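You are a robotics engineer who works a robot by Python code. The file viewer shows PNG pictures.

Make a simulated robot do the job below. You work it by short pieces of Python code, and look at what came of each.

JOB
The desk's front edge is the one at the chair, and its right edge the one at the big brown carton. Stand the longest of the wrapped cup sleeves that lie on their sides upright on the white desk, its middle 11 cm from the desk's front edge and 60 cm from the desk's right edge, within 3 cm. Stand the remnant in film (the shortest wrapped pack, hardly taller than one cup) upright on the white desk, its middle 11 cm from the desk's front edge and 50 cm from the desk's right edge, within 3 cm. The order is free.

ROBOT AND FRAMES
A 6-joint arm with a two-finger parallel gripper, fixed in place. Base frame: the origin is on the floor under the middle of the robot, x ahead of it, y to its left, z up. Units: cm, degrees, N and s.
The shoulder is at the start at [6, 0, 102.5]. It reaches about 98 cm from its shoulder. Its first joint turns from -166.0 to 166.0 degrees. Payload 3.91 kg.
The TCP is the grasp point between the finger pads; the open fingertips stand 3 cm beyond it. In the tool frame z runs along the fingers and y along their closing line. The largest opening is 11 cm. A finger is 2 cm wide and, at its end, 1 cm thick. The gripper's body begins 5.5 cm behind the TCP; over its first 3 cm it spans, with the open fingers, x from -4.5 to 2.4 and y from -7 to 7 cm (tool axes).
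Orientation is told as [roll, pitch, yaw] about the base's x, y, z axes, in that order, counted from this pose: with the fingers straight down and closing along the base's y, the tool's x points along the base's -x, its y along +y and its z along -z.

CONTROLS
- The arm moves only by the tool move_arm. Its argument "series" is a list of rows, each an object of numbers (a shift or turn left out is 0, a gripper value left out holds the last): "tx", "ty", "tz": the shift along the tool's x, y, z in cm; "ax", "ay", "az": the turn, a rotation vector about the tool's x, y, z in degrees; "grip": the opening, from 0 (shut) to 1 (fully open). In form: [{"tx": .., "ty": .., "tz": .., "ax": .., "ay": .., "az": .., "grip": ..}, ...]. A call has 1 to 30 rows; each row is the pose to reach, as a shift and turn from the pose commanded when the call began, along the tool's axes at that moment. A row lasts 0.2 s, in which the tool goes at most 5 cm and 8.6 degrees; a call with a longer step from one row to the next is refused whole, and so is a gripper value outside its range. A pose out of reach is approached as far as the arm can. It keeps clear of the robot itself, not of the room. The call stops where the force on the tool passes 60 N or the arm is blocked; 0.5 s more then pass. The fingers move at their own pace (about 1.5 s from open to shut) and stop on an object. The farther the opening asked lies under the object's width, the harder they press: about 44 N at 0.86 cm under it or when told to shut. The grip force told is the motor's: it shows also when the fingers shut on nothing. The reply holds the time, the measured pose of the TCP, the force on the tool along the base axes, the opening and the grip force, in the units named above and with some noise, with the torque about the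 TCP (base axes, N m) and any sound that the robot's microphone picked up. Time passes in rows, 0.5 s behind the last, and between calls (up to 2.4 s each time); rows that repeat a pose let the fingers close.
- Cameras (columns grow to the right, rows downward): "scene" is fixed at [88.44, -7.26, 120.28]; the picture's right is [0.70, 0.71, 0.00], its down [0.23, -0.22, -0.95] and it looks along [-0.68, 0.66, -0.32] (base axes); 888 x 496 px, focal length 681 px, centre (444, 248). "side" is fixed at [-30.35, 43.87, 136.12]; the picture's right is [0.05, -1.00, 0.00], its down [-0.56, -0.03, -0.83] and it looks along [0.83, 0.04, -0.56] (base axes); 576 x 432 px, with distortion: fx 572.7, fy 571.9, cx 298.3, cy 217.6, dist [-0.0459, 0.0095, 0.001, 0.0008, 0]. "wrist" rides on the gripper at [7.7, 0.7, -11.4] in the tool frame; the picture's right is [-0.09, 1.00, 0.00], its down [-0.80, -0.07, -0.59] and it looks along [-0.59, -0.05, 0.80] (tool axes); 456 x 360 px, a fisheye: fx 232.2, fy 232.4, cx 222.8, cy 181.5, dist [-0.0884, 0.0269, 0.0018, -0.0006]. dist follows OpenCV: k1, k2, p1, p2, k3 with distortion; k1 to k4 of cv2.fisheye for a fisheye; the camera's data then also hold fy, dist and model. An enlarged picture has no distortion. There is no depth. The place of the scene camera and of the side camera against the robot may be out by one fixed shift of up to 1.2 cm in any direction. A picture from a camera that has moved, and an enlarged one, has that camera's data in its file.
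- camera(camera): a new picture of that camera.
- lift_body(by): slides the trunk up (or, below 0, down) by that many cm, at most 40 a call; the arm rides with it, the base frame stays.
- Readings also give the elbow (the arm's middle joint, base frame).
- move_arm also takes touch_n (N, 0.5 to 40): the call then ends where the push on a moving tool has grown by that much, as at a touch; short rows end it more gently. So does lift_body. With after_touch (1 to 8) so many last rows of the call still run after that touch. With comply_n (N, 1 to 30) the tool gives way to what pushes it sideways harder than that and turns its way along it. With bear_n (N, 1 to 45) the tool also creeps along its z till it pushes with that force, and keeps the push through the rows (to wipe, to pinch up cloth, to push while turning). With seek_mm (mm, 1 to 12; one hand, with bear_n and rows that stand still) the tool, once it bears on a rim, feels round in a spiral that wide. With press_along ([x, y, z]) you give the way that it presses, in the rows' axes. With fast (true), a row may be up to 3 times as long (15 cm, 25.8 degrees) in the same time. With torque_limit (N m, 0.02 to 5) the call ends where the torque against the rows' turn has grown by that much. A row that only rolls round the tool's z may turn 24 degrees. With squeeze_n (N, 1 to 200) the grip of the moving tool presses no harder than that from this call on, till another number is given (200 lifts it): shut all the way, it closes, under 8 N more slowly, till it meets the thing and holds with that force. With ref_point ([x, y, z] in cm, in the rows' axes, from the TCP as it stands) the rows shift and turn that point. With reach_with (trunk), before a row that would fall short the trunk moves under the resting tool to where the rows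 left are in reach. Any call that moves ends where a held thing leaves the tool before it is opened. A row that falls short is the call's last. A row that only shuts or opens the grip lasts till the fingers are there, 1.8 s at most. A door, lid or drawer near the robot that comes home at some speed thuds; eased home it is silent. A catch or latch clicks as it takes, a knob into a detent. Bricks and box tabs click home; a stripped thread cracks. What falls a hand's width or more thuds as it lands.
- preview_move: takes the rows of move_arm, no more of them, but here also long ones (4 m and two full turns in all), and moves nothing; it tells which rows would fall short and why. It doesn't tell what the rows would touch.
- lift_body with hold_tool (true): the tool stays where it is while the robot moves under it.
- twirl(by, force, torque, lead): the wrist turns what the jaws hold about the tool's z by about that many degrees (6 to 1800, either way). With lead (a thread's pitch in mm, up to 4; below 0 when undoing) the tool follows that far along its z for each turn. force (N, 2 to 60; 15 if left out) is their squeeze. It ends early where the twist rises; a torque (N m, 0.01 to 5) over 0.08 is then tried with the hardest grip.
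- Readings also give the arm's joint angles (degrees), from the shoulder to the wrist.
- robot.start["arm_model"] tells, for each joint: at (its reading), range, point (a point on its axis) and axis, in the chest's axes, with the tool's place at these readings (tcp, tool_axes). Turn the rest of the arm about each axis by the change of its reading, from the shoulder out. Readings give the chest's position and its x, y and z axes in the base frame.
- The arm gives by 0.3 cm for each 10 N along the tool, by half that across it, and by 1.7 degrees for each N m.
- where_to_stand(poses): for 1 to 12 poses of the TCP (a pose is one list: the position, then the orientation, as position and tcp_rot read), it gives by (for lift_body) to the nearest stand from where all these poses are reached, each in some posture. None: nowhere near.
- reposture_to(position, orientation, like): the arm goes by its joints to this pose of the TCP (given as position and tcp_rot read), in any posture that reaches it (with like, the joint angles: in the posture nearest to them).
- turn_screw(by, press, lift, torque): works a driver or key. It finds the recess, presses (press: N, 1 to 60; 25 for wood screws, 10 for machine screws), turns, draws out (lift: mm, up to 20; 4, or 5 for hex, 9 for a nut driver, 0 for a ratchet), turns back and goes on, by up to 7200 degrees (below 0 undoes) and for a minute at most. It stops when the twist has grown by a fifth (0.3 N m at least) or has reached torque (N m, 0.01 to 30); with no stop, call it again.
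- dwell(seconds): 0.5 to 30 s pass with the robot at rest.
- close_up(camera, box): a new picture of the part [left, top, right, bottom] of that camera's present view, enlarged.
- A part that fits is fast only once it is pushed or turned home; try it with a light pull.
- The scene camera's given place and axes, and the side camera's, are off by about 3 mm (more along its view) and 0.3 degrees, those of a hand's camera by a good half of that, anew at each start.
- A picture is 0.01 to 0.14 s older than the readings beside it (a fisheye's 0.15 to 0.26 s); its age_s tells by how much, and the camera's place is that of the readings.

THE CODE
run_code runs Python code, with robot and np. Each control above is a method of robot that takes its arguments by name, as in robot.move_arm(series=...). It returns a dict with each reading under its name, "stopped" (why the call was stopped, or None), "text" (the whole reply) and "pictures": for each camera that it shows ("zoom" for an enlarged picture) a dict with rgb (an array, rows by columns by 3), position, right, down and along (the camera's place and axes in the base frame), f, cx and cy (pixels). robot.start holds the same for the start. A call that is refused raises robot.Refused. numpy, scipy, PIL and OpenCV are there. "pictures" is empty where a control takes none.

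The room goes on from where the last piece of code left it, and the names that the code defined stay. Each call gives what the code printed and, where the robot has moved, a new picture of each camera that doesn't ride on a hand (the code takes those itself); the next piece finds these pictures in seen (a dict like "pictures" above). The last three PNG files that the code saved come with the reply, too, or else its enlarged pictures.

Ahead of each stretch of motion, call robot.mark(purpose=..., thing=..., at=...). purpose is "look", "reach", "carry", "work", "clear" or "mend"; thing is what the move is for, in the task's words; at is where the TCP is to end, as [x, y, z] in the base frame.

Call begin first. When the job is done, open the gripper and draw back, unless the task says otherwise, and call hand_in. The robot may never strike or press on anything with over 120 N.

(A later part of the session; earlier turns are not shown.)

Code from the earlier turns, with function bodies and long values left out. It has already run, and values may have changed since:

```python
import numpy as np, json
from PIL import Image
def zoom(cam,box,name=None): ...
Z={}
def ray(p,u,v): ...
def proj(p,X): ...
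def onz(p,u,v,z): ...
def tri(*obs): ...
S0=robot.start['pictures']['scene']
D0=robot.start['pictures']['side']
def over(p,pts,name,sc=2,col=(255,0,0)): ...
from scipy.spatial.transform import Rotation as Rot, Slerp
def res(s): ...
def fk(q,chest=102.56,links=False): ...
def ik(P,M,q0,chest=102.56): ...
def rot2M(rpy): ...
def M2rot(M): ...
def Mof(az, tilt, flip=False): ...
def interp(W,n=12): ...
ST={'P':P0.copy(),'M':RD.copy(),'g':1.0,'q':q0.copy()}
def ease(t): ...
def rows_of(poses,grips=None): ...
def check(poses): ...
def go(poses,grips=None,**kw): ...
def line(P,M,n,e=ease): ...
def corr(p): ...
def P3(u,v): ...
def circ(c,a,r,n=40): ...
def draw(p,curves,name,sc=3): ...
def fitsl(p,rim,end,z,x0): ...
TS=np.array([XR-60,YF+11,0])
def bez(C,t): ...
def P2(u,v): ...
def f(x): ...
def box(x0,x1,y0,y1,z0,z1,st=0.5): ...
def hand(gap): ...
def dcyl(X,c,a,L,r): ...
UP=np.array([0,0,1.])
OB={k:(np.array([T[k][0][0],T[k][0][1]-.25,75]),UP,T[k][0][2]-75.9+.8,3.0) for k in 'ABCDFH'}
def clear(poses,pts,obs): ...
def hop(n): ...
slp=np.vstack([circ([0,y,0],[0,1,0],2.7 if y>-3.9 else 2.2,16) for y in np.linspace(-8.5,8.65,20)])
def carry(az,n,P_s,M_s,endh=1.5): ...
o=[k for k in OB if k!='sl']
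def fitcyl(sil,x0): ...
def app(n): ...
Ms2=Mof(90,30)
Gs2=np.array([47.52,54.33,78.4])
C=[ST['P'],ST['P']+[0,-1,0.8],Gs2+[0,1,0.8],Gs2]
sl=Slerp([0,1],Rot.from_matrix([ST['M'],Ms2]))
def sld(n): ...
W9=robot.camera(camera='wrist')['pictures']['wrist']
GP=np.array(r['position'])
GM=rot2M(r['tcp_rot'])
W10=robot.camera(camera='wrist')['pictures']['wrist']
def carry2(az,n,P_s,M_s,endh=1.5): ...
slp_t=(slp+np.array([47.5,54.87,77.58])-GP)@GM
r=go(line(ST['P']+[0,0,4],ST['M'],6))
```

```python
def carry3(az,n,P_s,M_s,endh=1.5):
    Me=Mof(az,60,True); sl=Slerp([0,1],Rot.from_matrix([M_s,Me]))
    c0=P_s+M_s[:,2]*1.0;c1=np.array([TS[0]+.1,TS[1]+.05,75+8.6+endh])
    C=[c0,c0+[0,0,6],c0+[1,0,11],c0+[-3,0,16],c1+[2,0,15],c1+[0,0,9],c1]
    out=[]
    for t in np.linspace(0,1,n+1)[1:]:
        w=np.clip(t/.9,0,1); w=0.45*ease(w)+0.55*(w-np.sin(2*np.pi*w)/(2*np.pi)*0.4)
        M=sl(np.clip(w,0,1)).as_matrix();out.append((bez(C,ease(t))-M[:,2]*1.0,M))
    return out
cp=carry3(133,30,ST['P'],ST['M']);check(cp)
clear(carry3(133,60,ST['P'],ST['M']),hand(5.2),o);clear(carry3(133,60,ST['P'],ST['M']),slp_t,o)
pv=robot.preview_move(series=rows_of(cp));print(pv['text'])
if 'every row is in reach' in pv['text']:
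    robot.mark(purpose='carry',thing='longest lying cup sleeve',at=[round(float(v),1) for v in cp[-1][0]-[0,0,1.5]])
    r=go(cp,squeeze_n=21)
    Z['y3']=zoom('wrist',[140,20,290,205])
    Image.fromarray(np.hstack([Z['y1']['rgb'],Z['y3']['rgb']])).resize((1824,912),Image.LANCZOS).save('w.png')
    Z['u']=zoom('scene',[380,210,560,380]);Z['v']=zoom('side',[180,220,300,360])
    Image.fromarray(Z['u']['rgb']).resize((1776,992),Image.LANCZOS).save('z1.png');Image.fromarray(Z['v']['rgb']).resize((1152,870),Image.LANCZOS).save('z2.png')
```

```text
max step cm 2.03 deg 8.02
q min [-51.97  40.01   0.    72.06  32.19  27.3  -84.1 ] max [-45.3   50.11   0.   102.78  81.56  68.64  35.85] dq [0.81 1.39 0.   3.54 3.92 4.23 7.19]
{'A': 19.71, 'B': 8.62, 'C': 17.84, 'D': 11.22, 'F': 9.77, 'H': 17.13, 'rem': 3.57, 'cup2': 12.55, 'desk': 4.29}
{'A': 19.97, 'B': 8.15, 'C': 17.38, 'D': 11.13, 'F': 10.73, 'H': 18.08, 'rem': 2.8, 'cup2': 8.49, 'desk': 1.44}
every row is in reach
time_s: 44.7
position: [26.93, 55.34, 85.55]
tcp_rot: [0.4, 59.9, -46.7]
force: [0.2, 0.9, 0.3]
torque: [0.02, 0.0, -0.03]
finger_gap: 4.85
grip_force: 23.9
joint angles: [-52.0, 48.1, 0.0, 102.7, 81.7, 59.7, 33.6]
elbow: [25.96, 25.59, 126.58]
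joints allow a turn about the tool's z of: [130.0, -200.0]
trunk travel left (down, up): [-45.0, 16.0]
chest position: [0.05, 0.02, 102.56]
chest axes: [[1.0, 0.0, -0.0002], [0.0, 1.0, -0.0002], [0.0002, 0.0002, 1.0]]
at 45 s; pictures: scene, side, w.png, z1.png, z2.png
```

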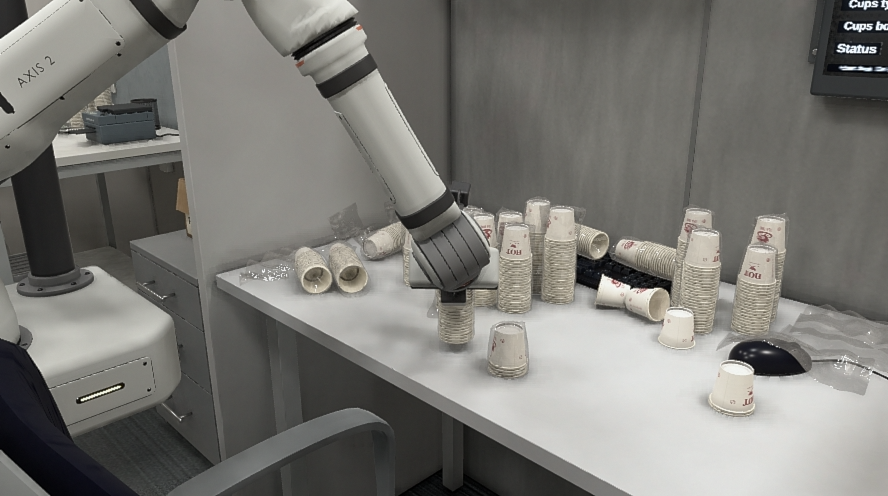

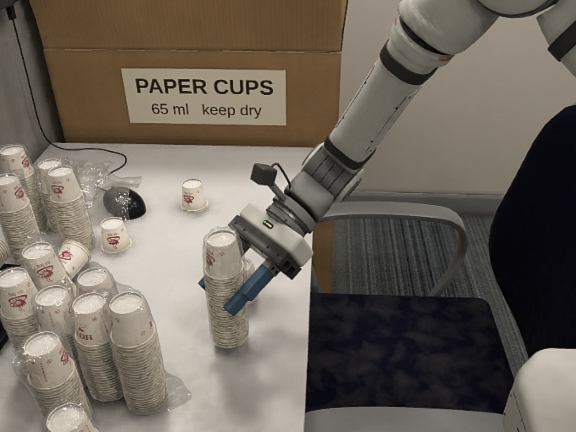

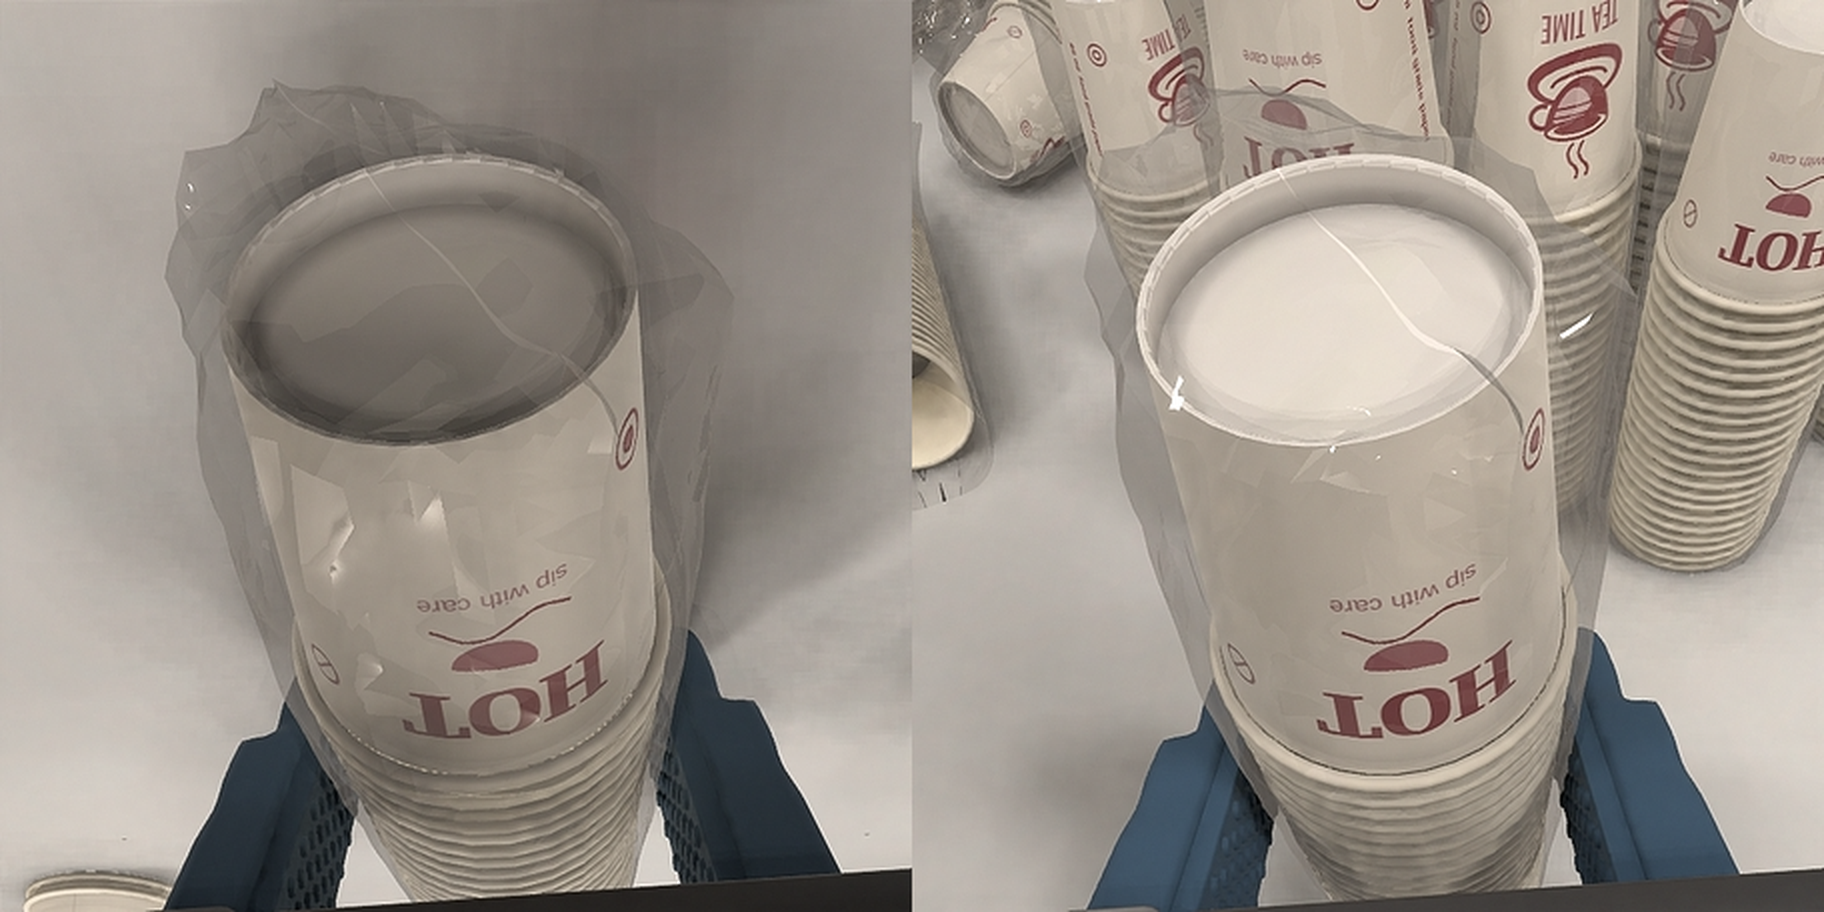

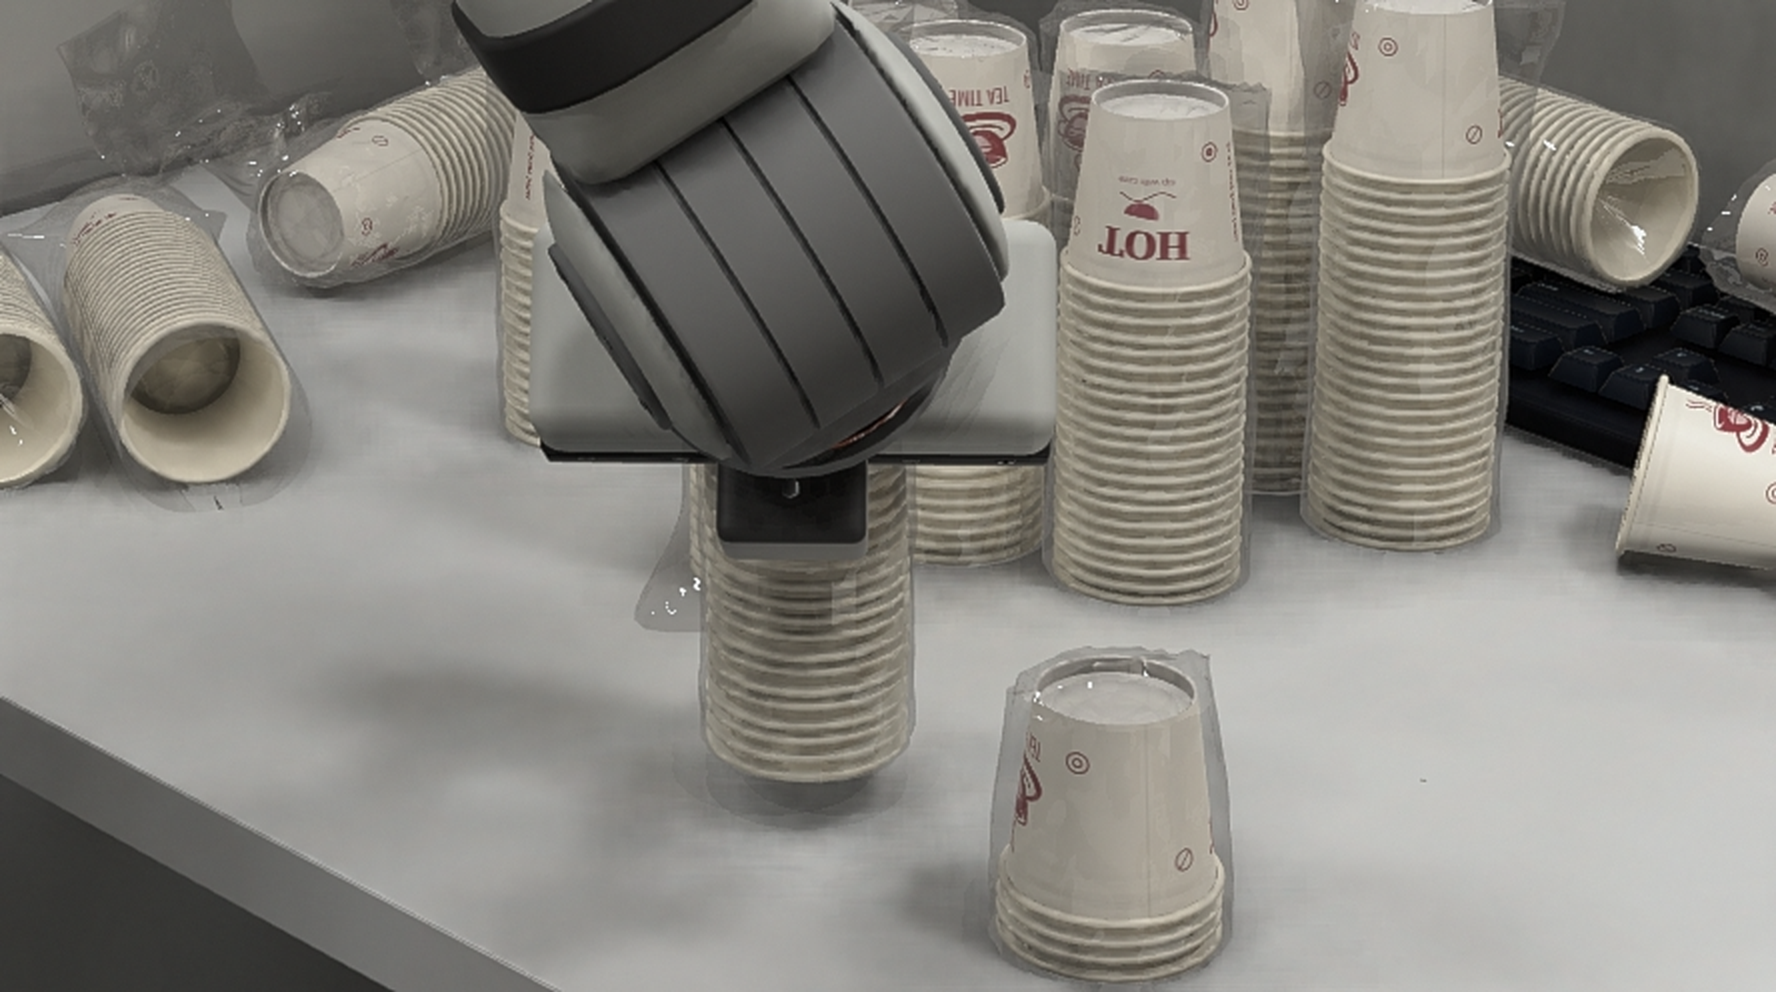

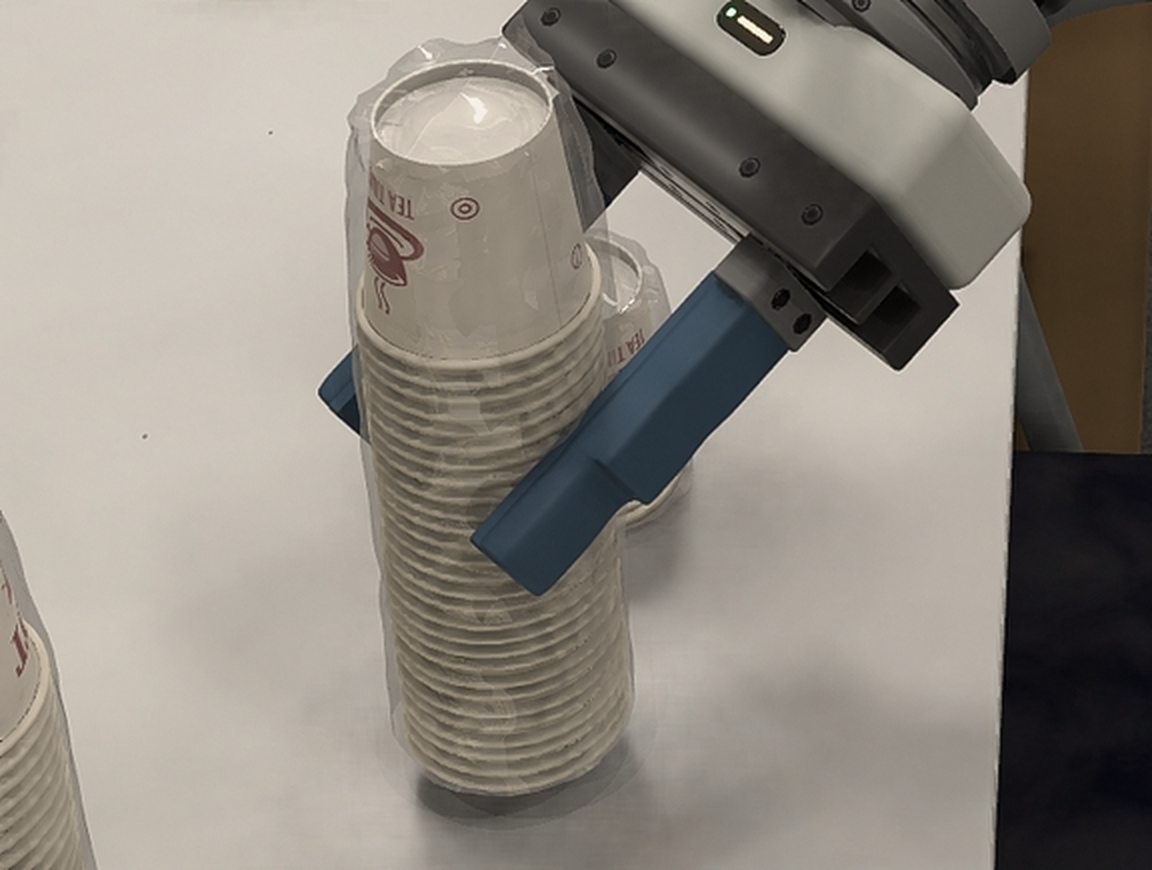

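```python
P=ST['P'].copy();M=ST['M']
poses=[(P-[0,0,d],M) for d in (0.3,0.65,0.95,1.15,1.3,1.42,1.54,1.66,1.78,1.9,2.0)]
r=go(poses,touch_n=3)
Z['u']=zoom('scene',[400,270,560,390]);Z['v']=zoom('side',[180,220,300,360])
Image.fromarray(Z['u']['rgb']).save('z1.png');Image.fromarray(Z['v']['rgb']).resize((1152,870),Image.LANCZOS).save('z2.png')
```

```text
time_s: 47.2
position: [26.89, 55.41, 84.06]
tcp_rot: [0.3, 60.0, -46.7]
force: [-0.5, 0.2, 1.2]
torque: [-0.02, 0.03, -0.04]
finger_gap: 4.85
grip_force: 23.5
joint angles: [-52.0, 50.0, 0.0, 102.2, 82.5, 59.5, 32.2]
elbow: [26.34, 26.08, 125.26]
joints allow a turn about the tool's z of: [140.0, -200.0]
trunk travel left (down, up): [-45.0, 16.0]
chest position: [0.04, 0.01, 102.56]
chest axes: [[1.0, 0.0, -0.0001], [0.0, 1.0, 0.0], [0.0001, 0.0, 1.0]]
stopped in row 10: the force on the tool changed by as much as was asked; the commanded pose now lies on the row's line, as far along as the tool got
at 47 s; pictures: scene, side, z1.png, z2.png
```

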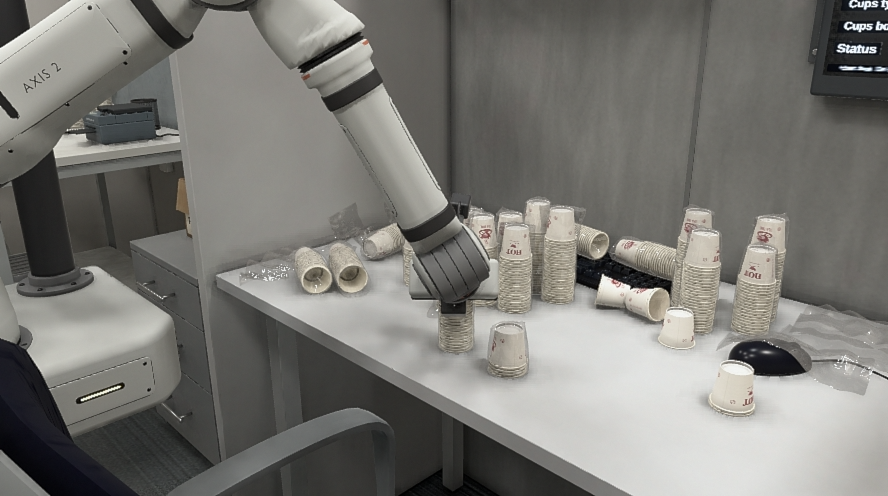

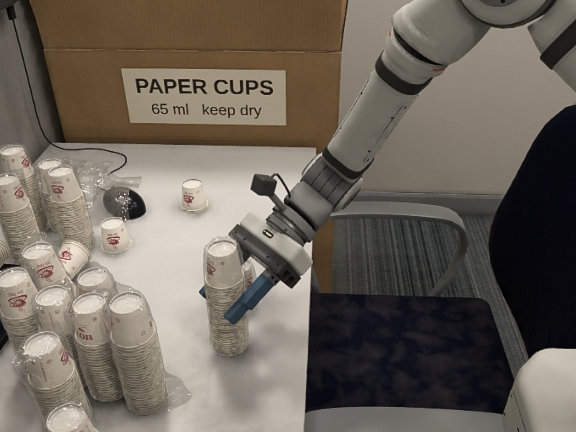

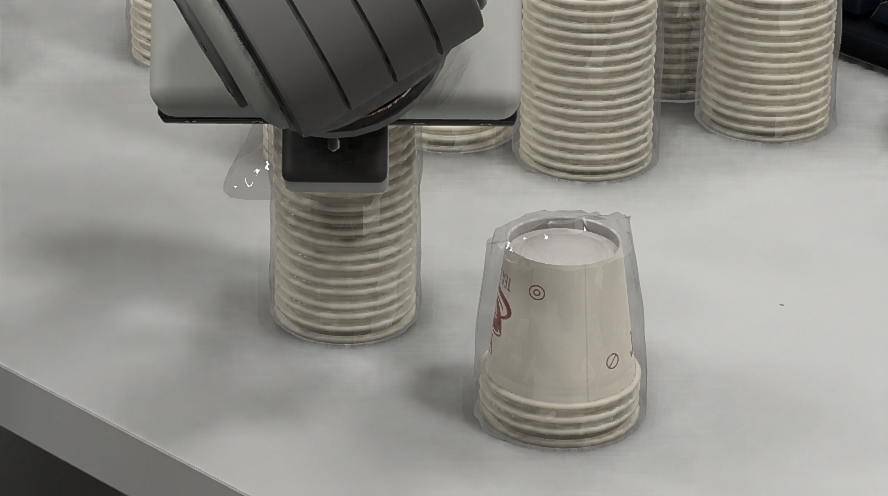

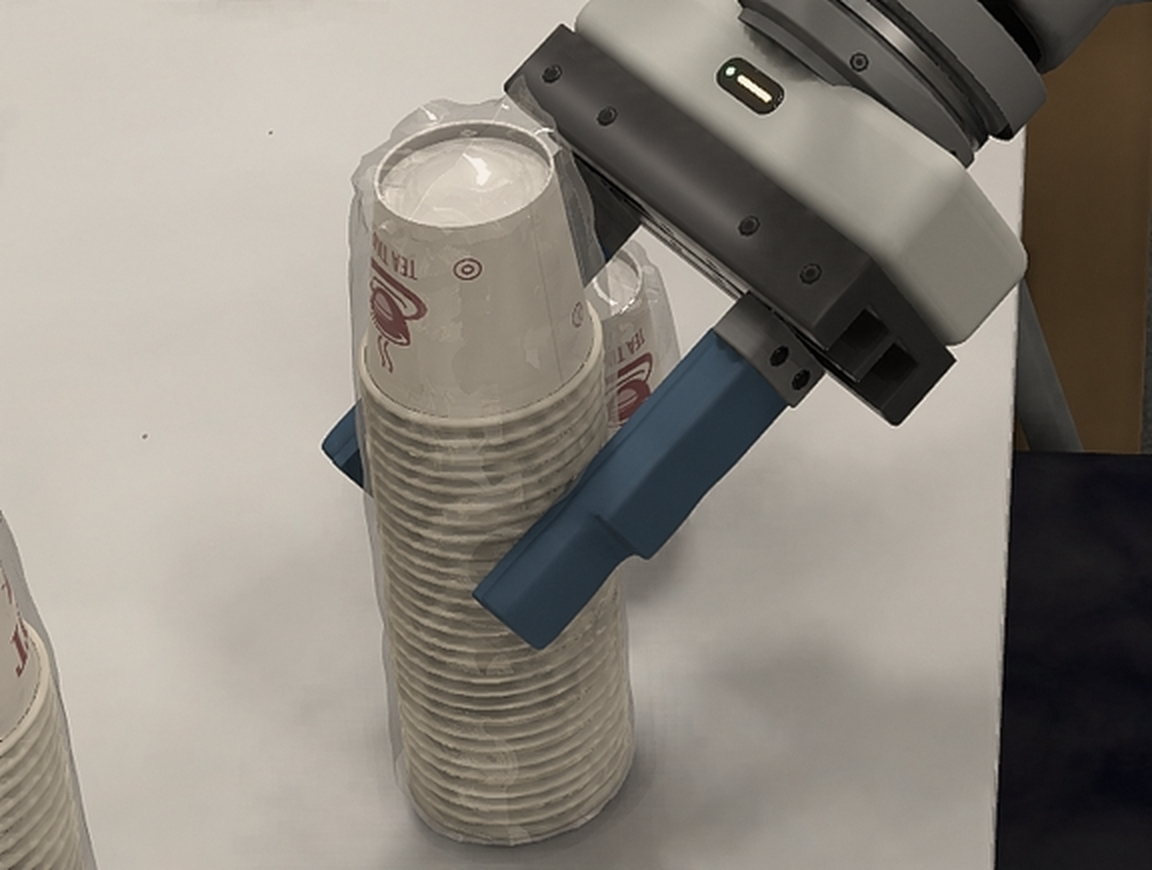

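```python
P=ST['P'].copy();M=ST['M']
OB['new']=(np.array([26.35,56.0,75]),UP,17.4,2.8)
Pe=P-M[:,2]*13+[0,0,8]
C=[P,P-M[:,2]*6+[0,0,1],Pe]
def ret(n): return [(bez(C,ease(t)),M) for t in np.linspace(0,1,n+1)[1:]]
check(ret(11));clear(ret(50),hand(8.8),o+['new'])
robot.mark(purpose='clear',thing='longest cup sleeve',at=[round(float(v),1) for v in Pe])
r=go([(P,M)],[0.8])
if r['finger_gap']>8.3:
    r=go(ret(11),[0.8]*5+[0.85,0.9,0.95,1,1,1])
Z['u']=zoom('scene',[380,210,560,390]);Z['v']=zoom('side',[180,220,320,365])
Image.fromarray(Z['u']['rgb']).resize((1776,992),Image.LANCZOS).save('z1.png');Image.fromarray(Z['v']['rgb']).resize((1152,870),Image.LANCZOS).save('z2.png')
W11=robot.camera(camera='wrist')['pictures']['wrist']
Image.fromarray(W11['rgb']).resize((1368,1080),Image.LANCZOS).save('w.png')
```

```text
max step cm 2.62 deg 0.0
q min [-52.    33.77   0.   102.19  66.86  59.5   32.2 ] max [-40.04  50.     0.   104.7   82.5   70.16  45.57] dq [1.65 2.36 0.   0.59 2.22 1.61 2.1 ]
{'A': 19.35, 'B': 8.85, 'C': 17.87, 'D': 11.15, 'F': 9.06, 'H': 16.01, 'rem': 2.5, 'cup2': 26.05, 'new': 1.59, 'desk': 6.69}
time_s: 48.2
position: [26.9, 55.41, 84.03]
tcp_rot: [0.3, 60.0, -46.7]
force: [0.7, 0.8, 0.2]
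mean force: [0.53, 0.38, 0.21]
torque: [-0.01, -0.01, 0.03]
finger_gap: 8.75
grip_force: 0.0
joint angles: [-52.0, 50.0, 0.0, 102.2, 82.5, 59.5, 32.2]
elbow: [26.34, 26.08, 125.26]
joints allow a turn about the tool's z of: [140.0, -200.0]
trunk travel left (down, up): [-45.0, 16.0]
chest position: [0.04, 0.01, 102.56]
chest axes: [[1.0, 0.0, -0.0001], [0.0, 1.0, -0.0001], [0.0001, 0.0001, 1.0]]
time_s: 50.7
position: [34.68, 47.06, 98.58]
tcp_rot: [-0.2, 59.9, -46.9]
force: [-0.5, 0.2, -0.4]
torque: [-0.01, -0.03, -0.02]
finger_gap: 11.01
grip_force: 0.0
joint angles: [-39.9, 33.9, 0.0, 103.5, 66.4, 70.4, 45.8]
elbow: [25.54, 16.39, 133.44]
joints allow a turn about the tool's z of: [120.0, -210.0]
trunk travel left (down, up): [-45.0, 16.0]
chest position: [0.04, 0.0, 102.56]
chest axes: [[1.0, 0.0, -0.0001], [0.0, 1.0, 0.0], [0.0001, 0.0, 1.0]]
at 51 s; pictures: scene, side, z1.png, z2.png, w.png
```

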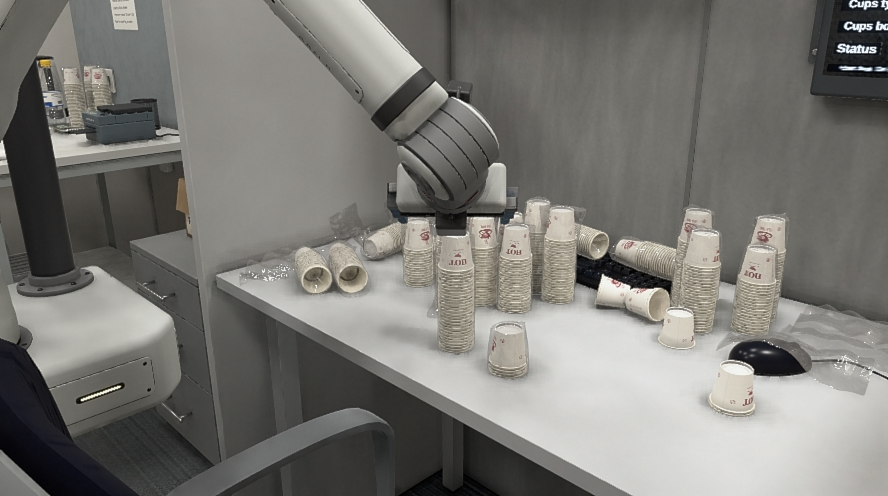

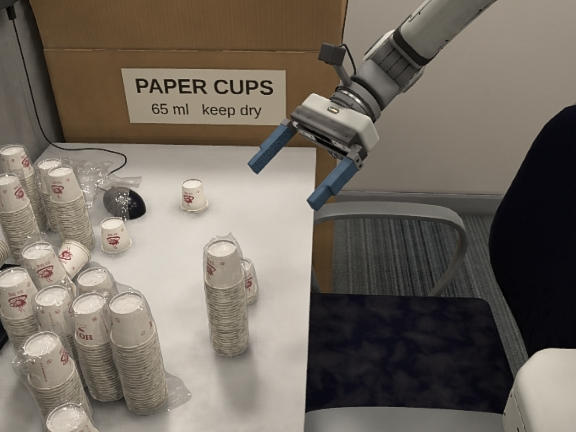

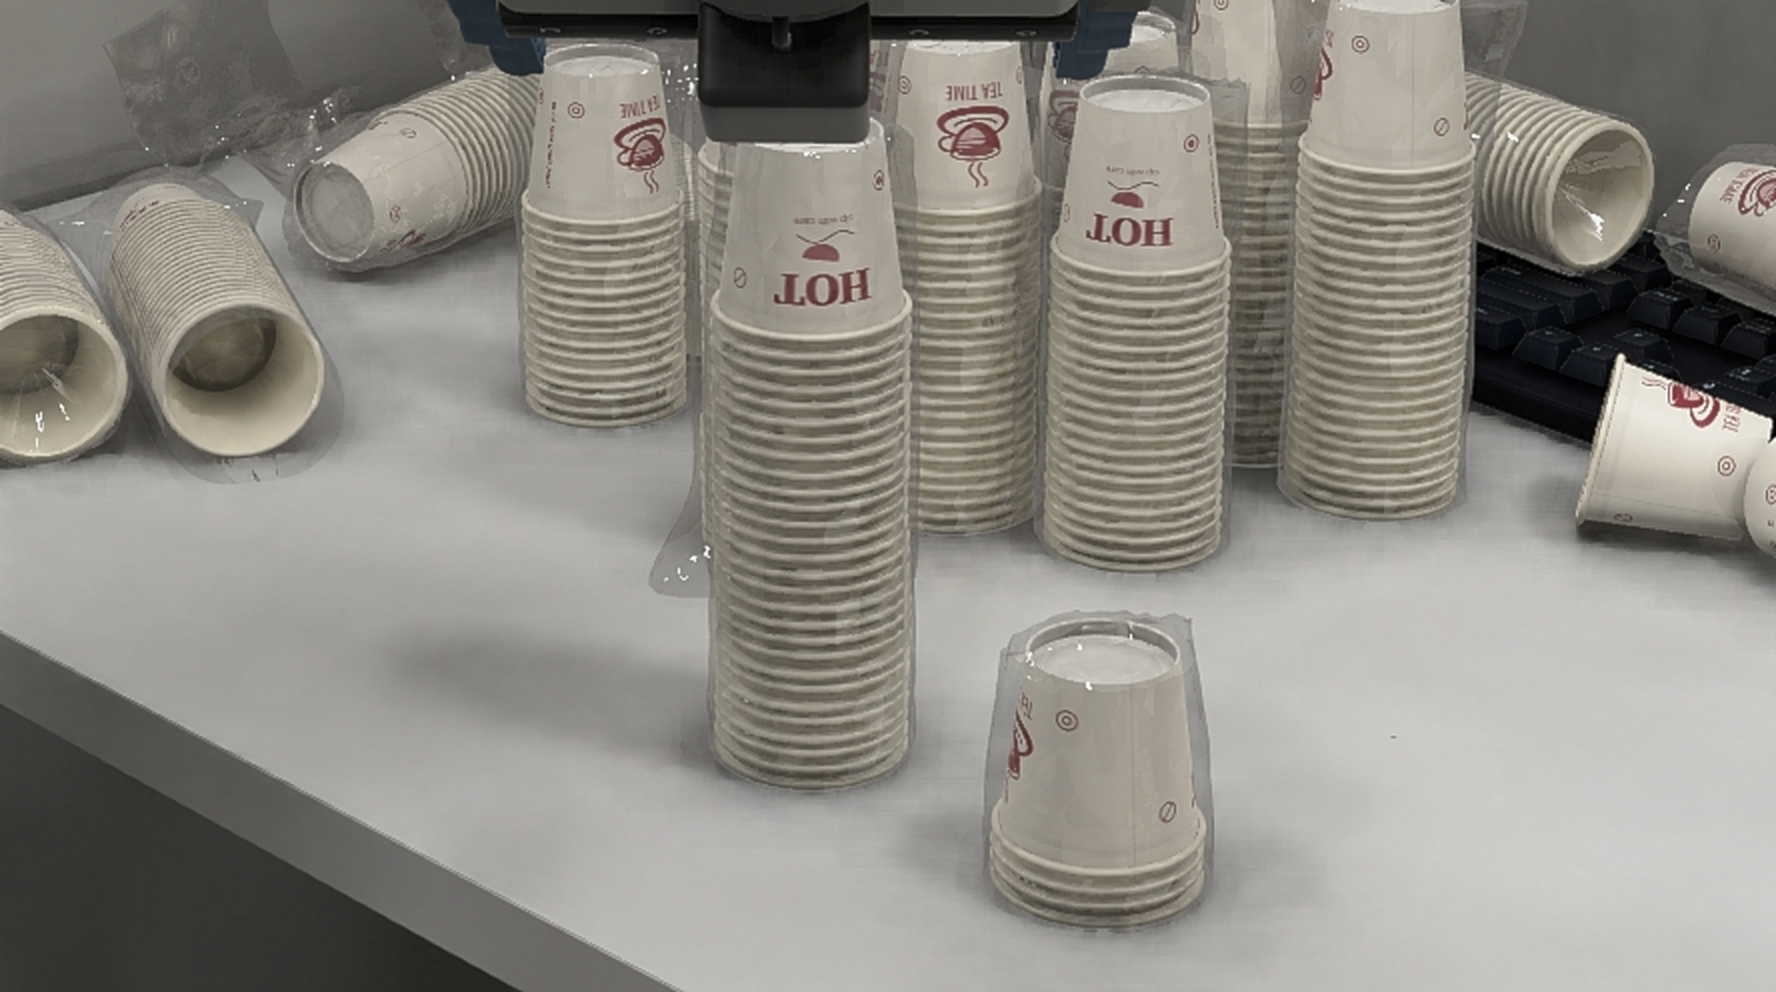

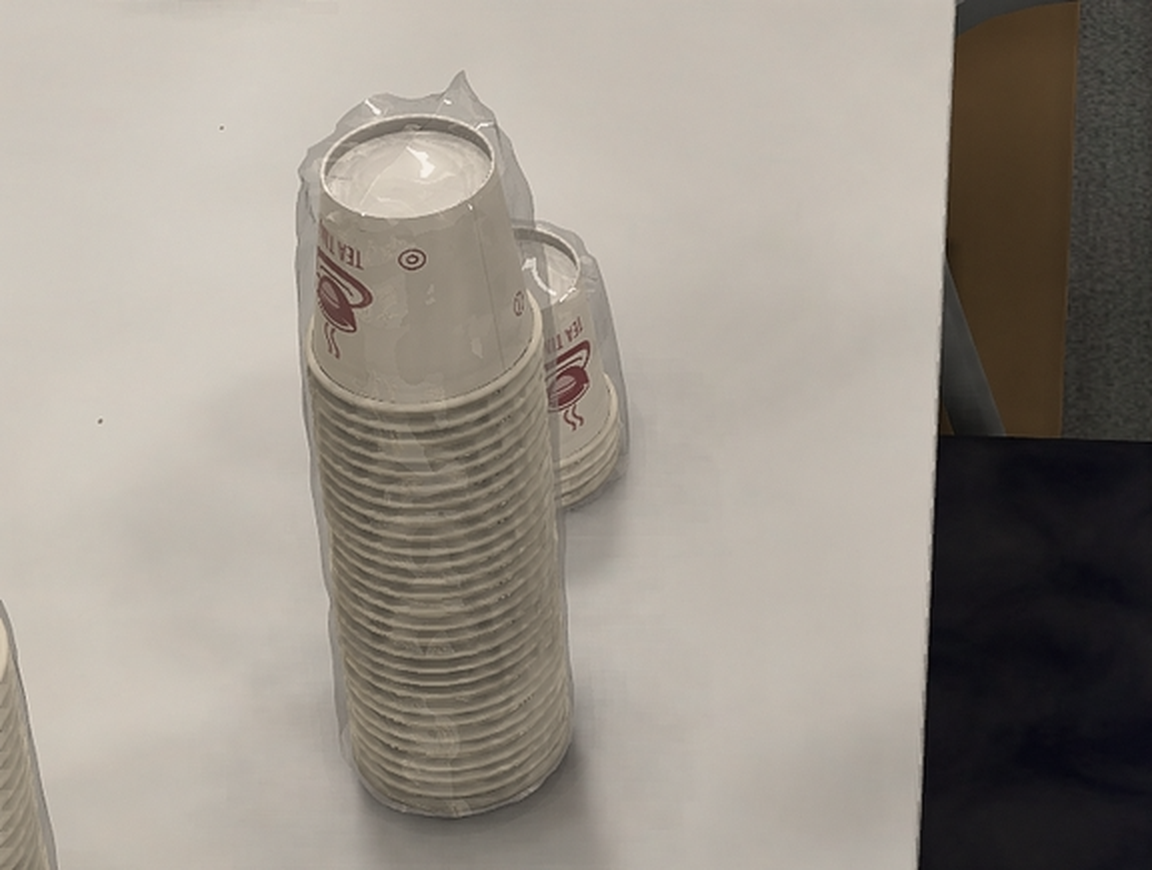

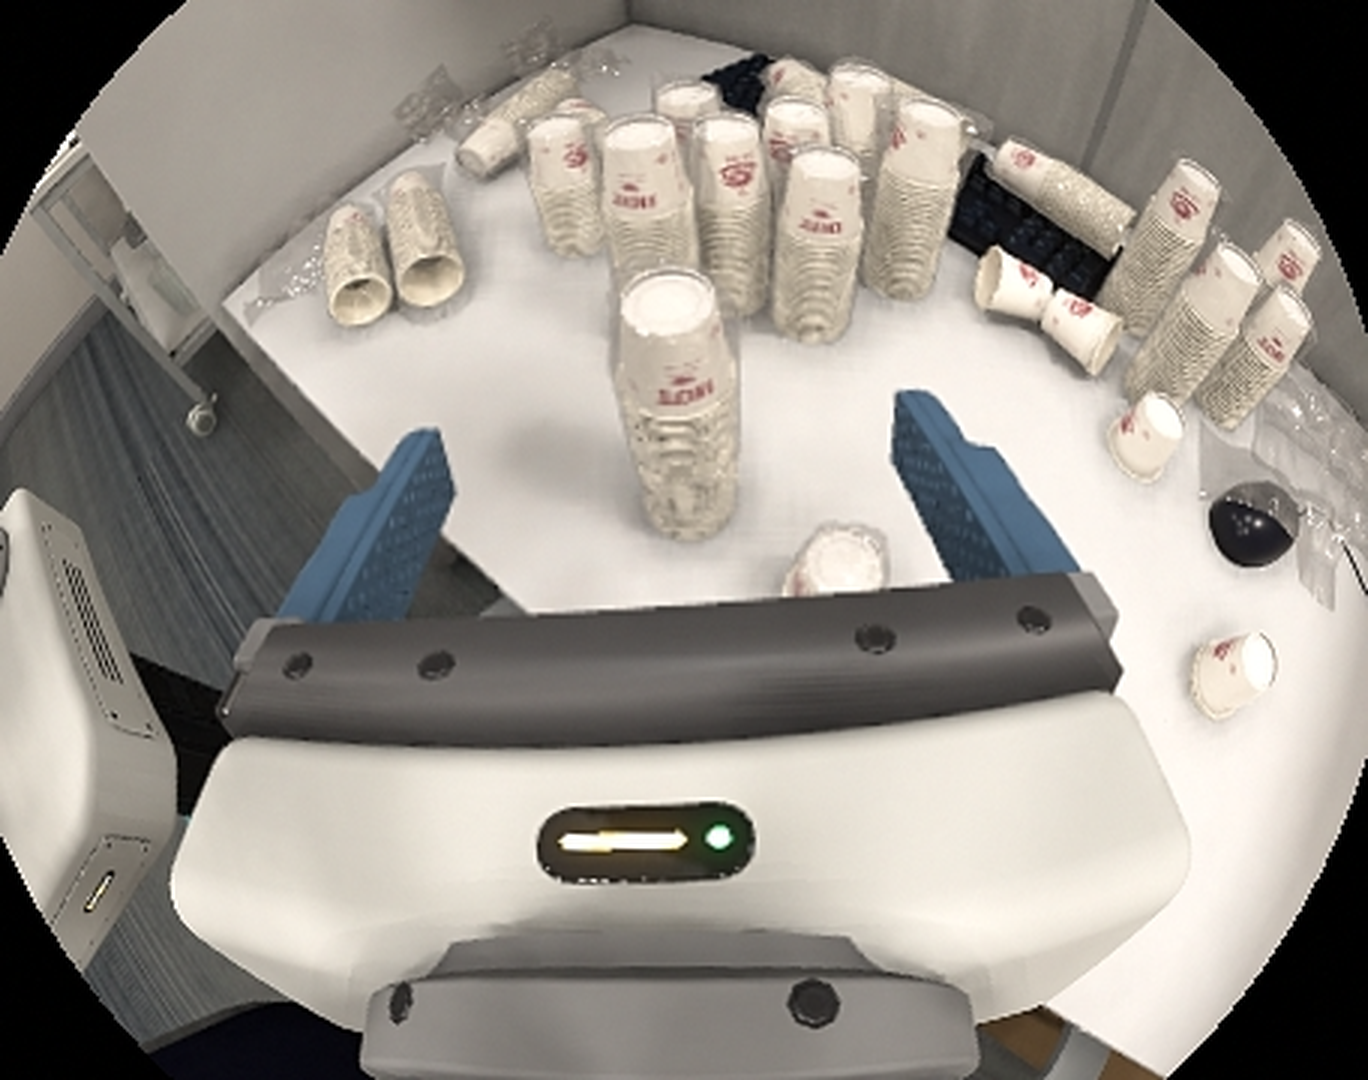

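```python
u_,v_=corr(Z['u']),corr(Z['v'])
s,e=tri((u_,*P2(812,135)),(v_,*P2(408,166)),(W11,*P3(669,302)));print('sleeve',s,e,'front',s[1]-45.0,'right',86.45-s[0])
s,e=tri((u_,*P2(1104,652)),(W11,*P3(838,565)));print('remnant',s,e,'front',s[1]-45.0,'right',86.45-s[0])
a=robot.camera(camera='scene')['pictures']['scene']['rgb'];b=robot.camera(camera='side')['pictures']['side']['rgb']
d1=np.abs(a.astype(int)-S0['rgb']).max(2);d2=np.abs(b.astype(int)-D0['rgb']).max(2)
Image.fromarray(np.clip(d1*3,0,255).astype('uint8')).save('z1.png');Image.fromarray(np.clip(d2*3,0,255).astype('uint8')).save('z2.png')
```

```text
sleeve [26.22 55.99 91.74] [0.03, 0.07, 0.04] front 10.992541273687976 right 60.23194762734171
remnant [36.03 55.72 80.99] [0.22, 0.22] front 10.716927549334194 right 50.41706044411184
at 51 s; pictures: z1.png, z2.png
```

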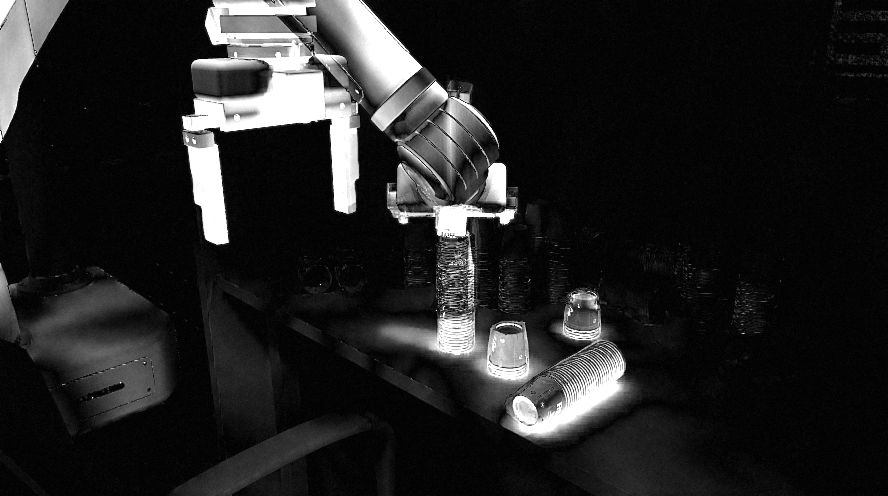

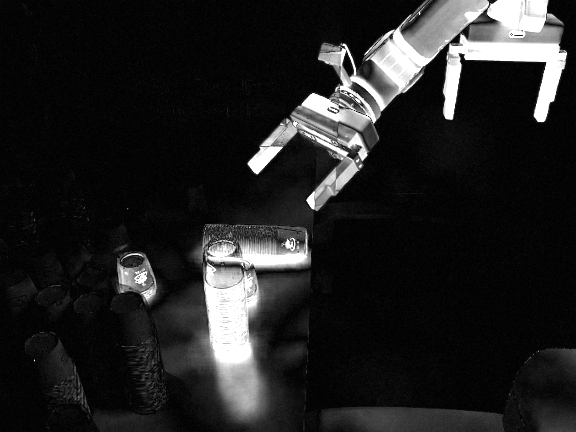

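Request:
hand_in()

```text
Handed in.
```

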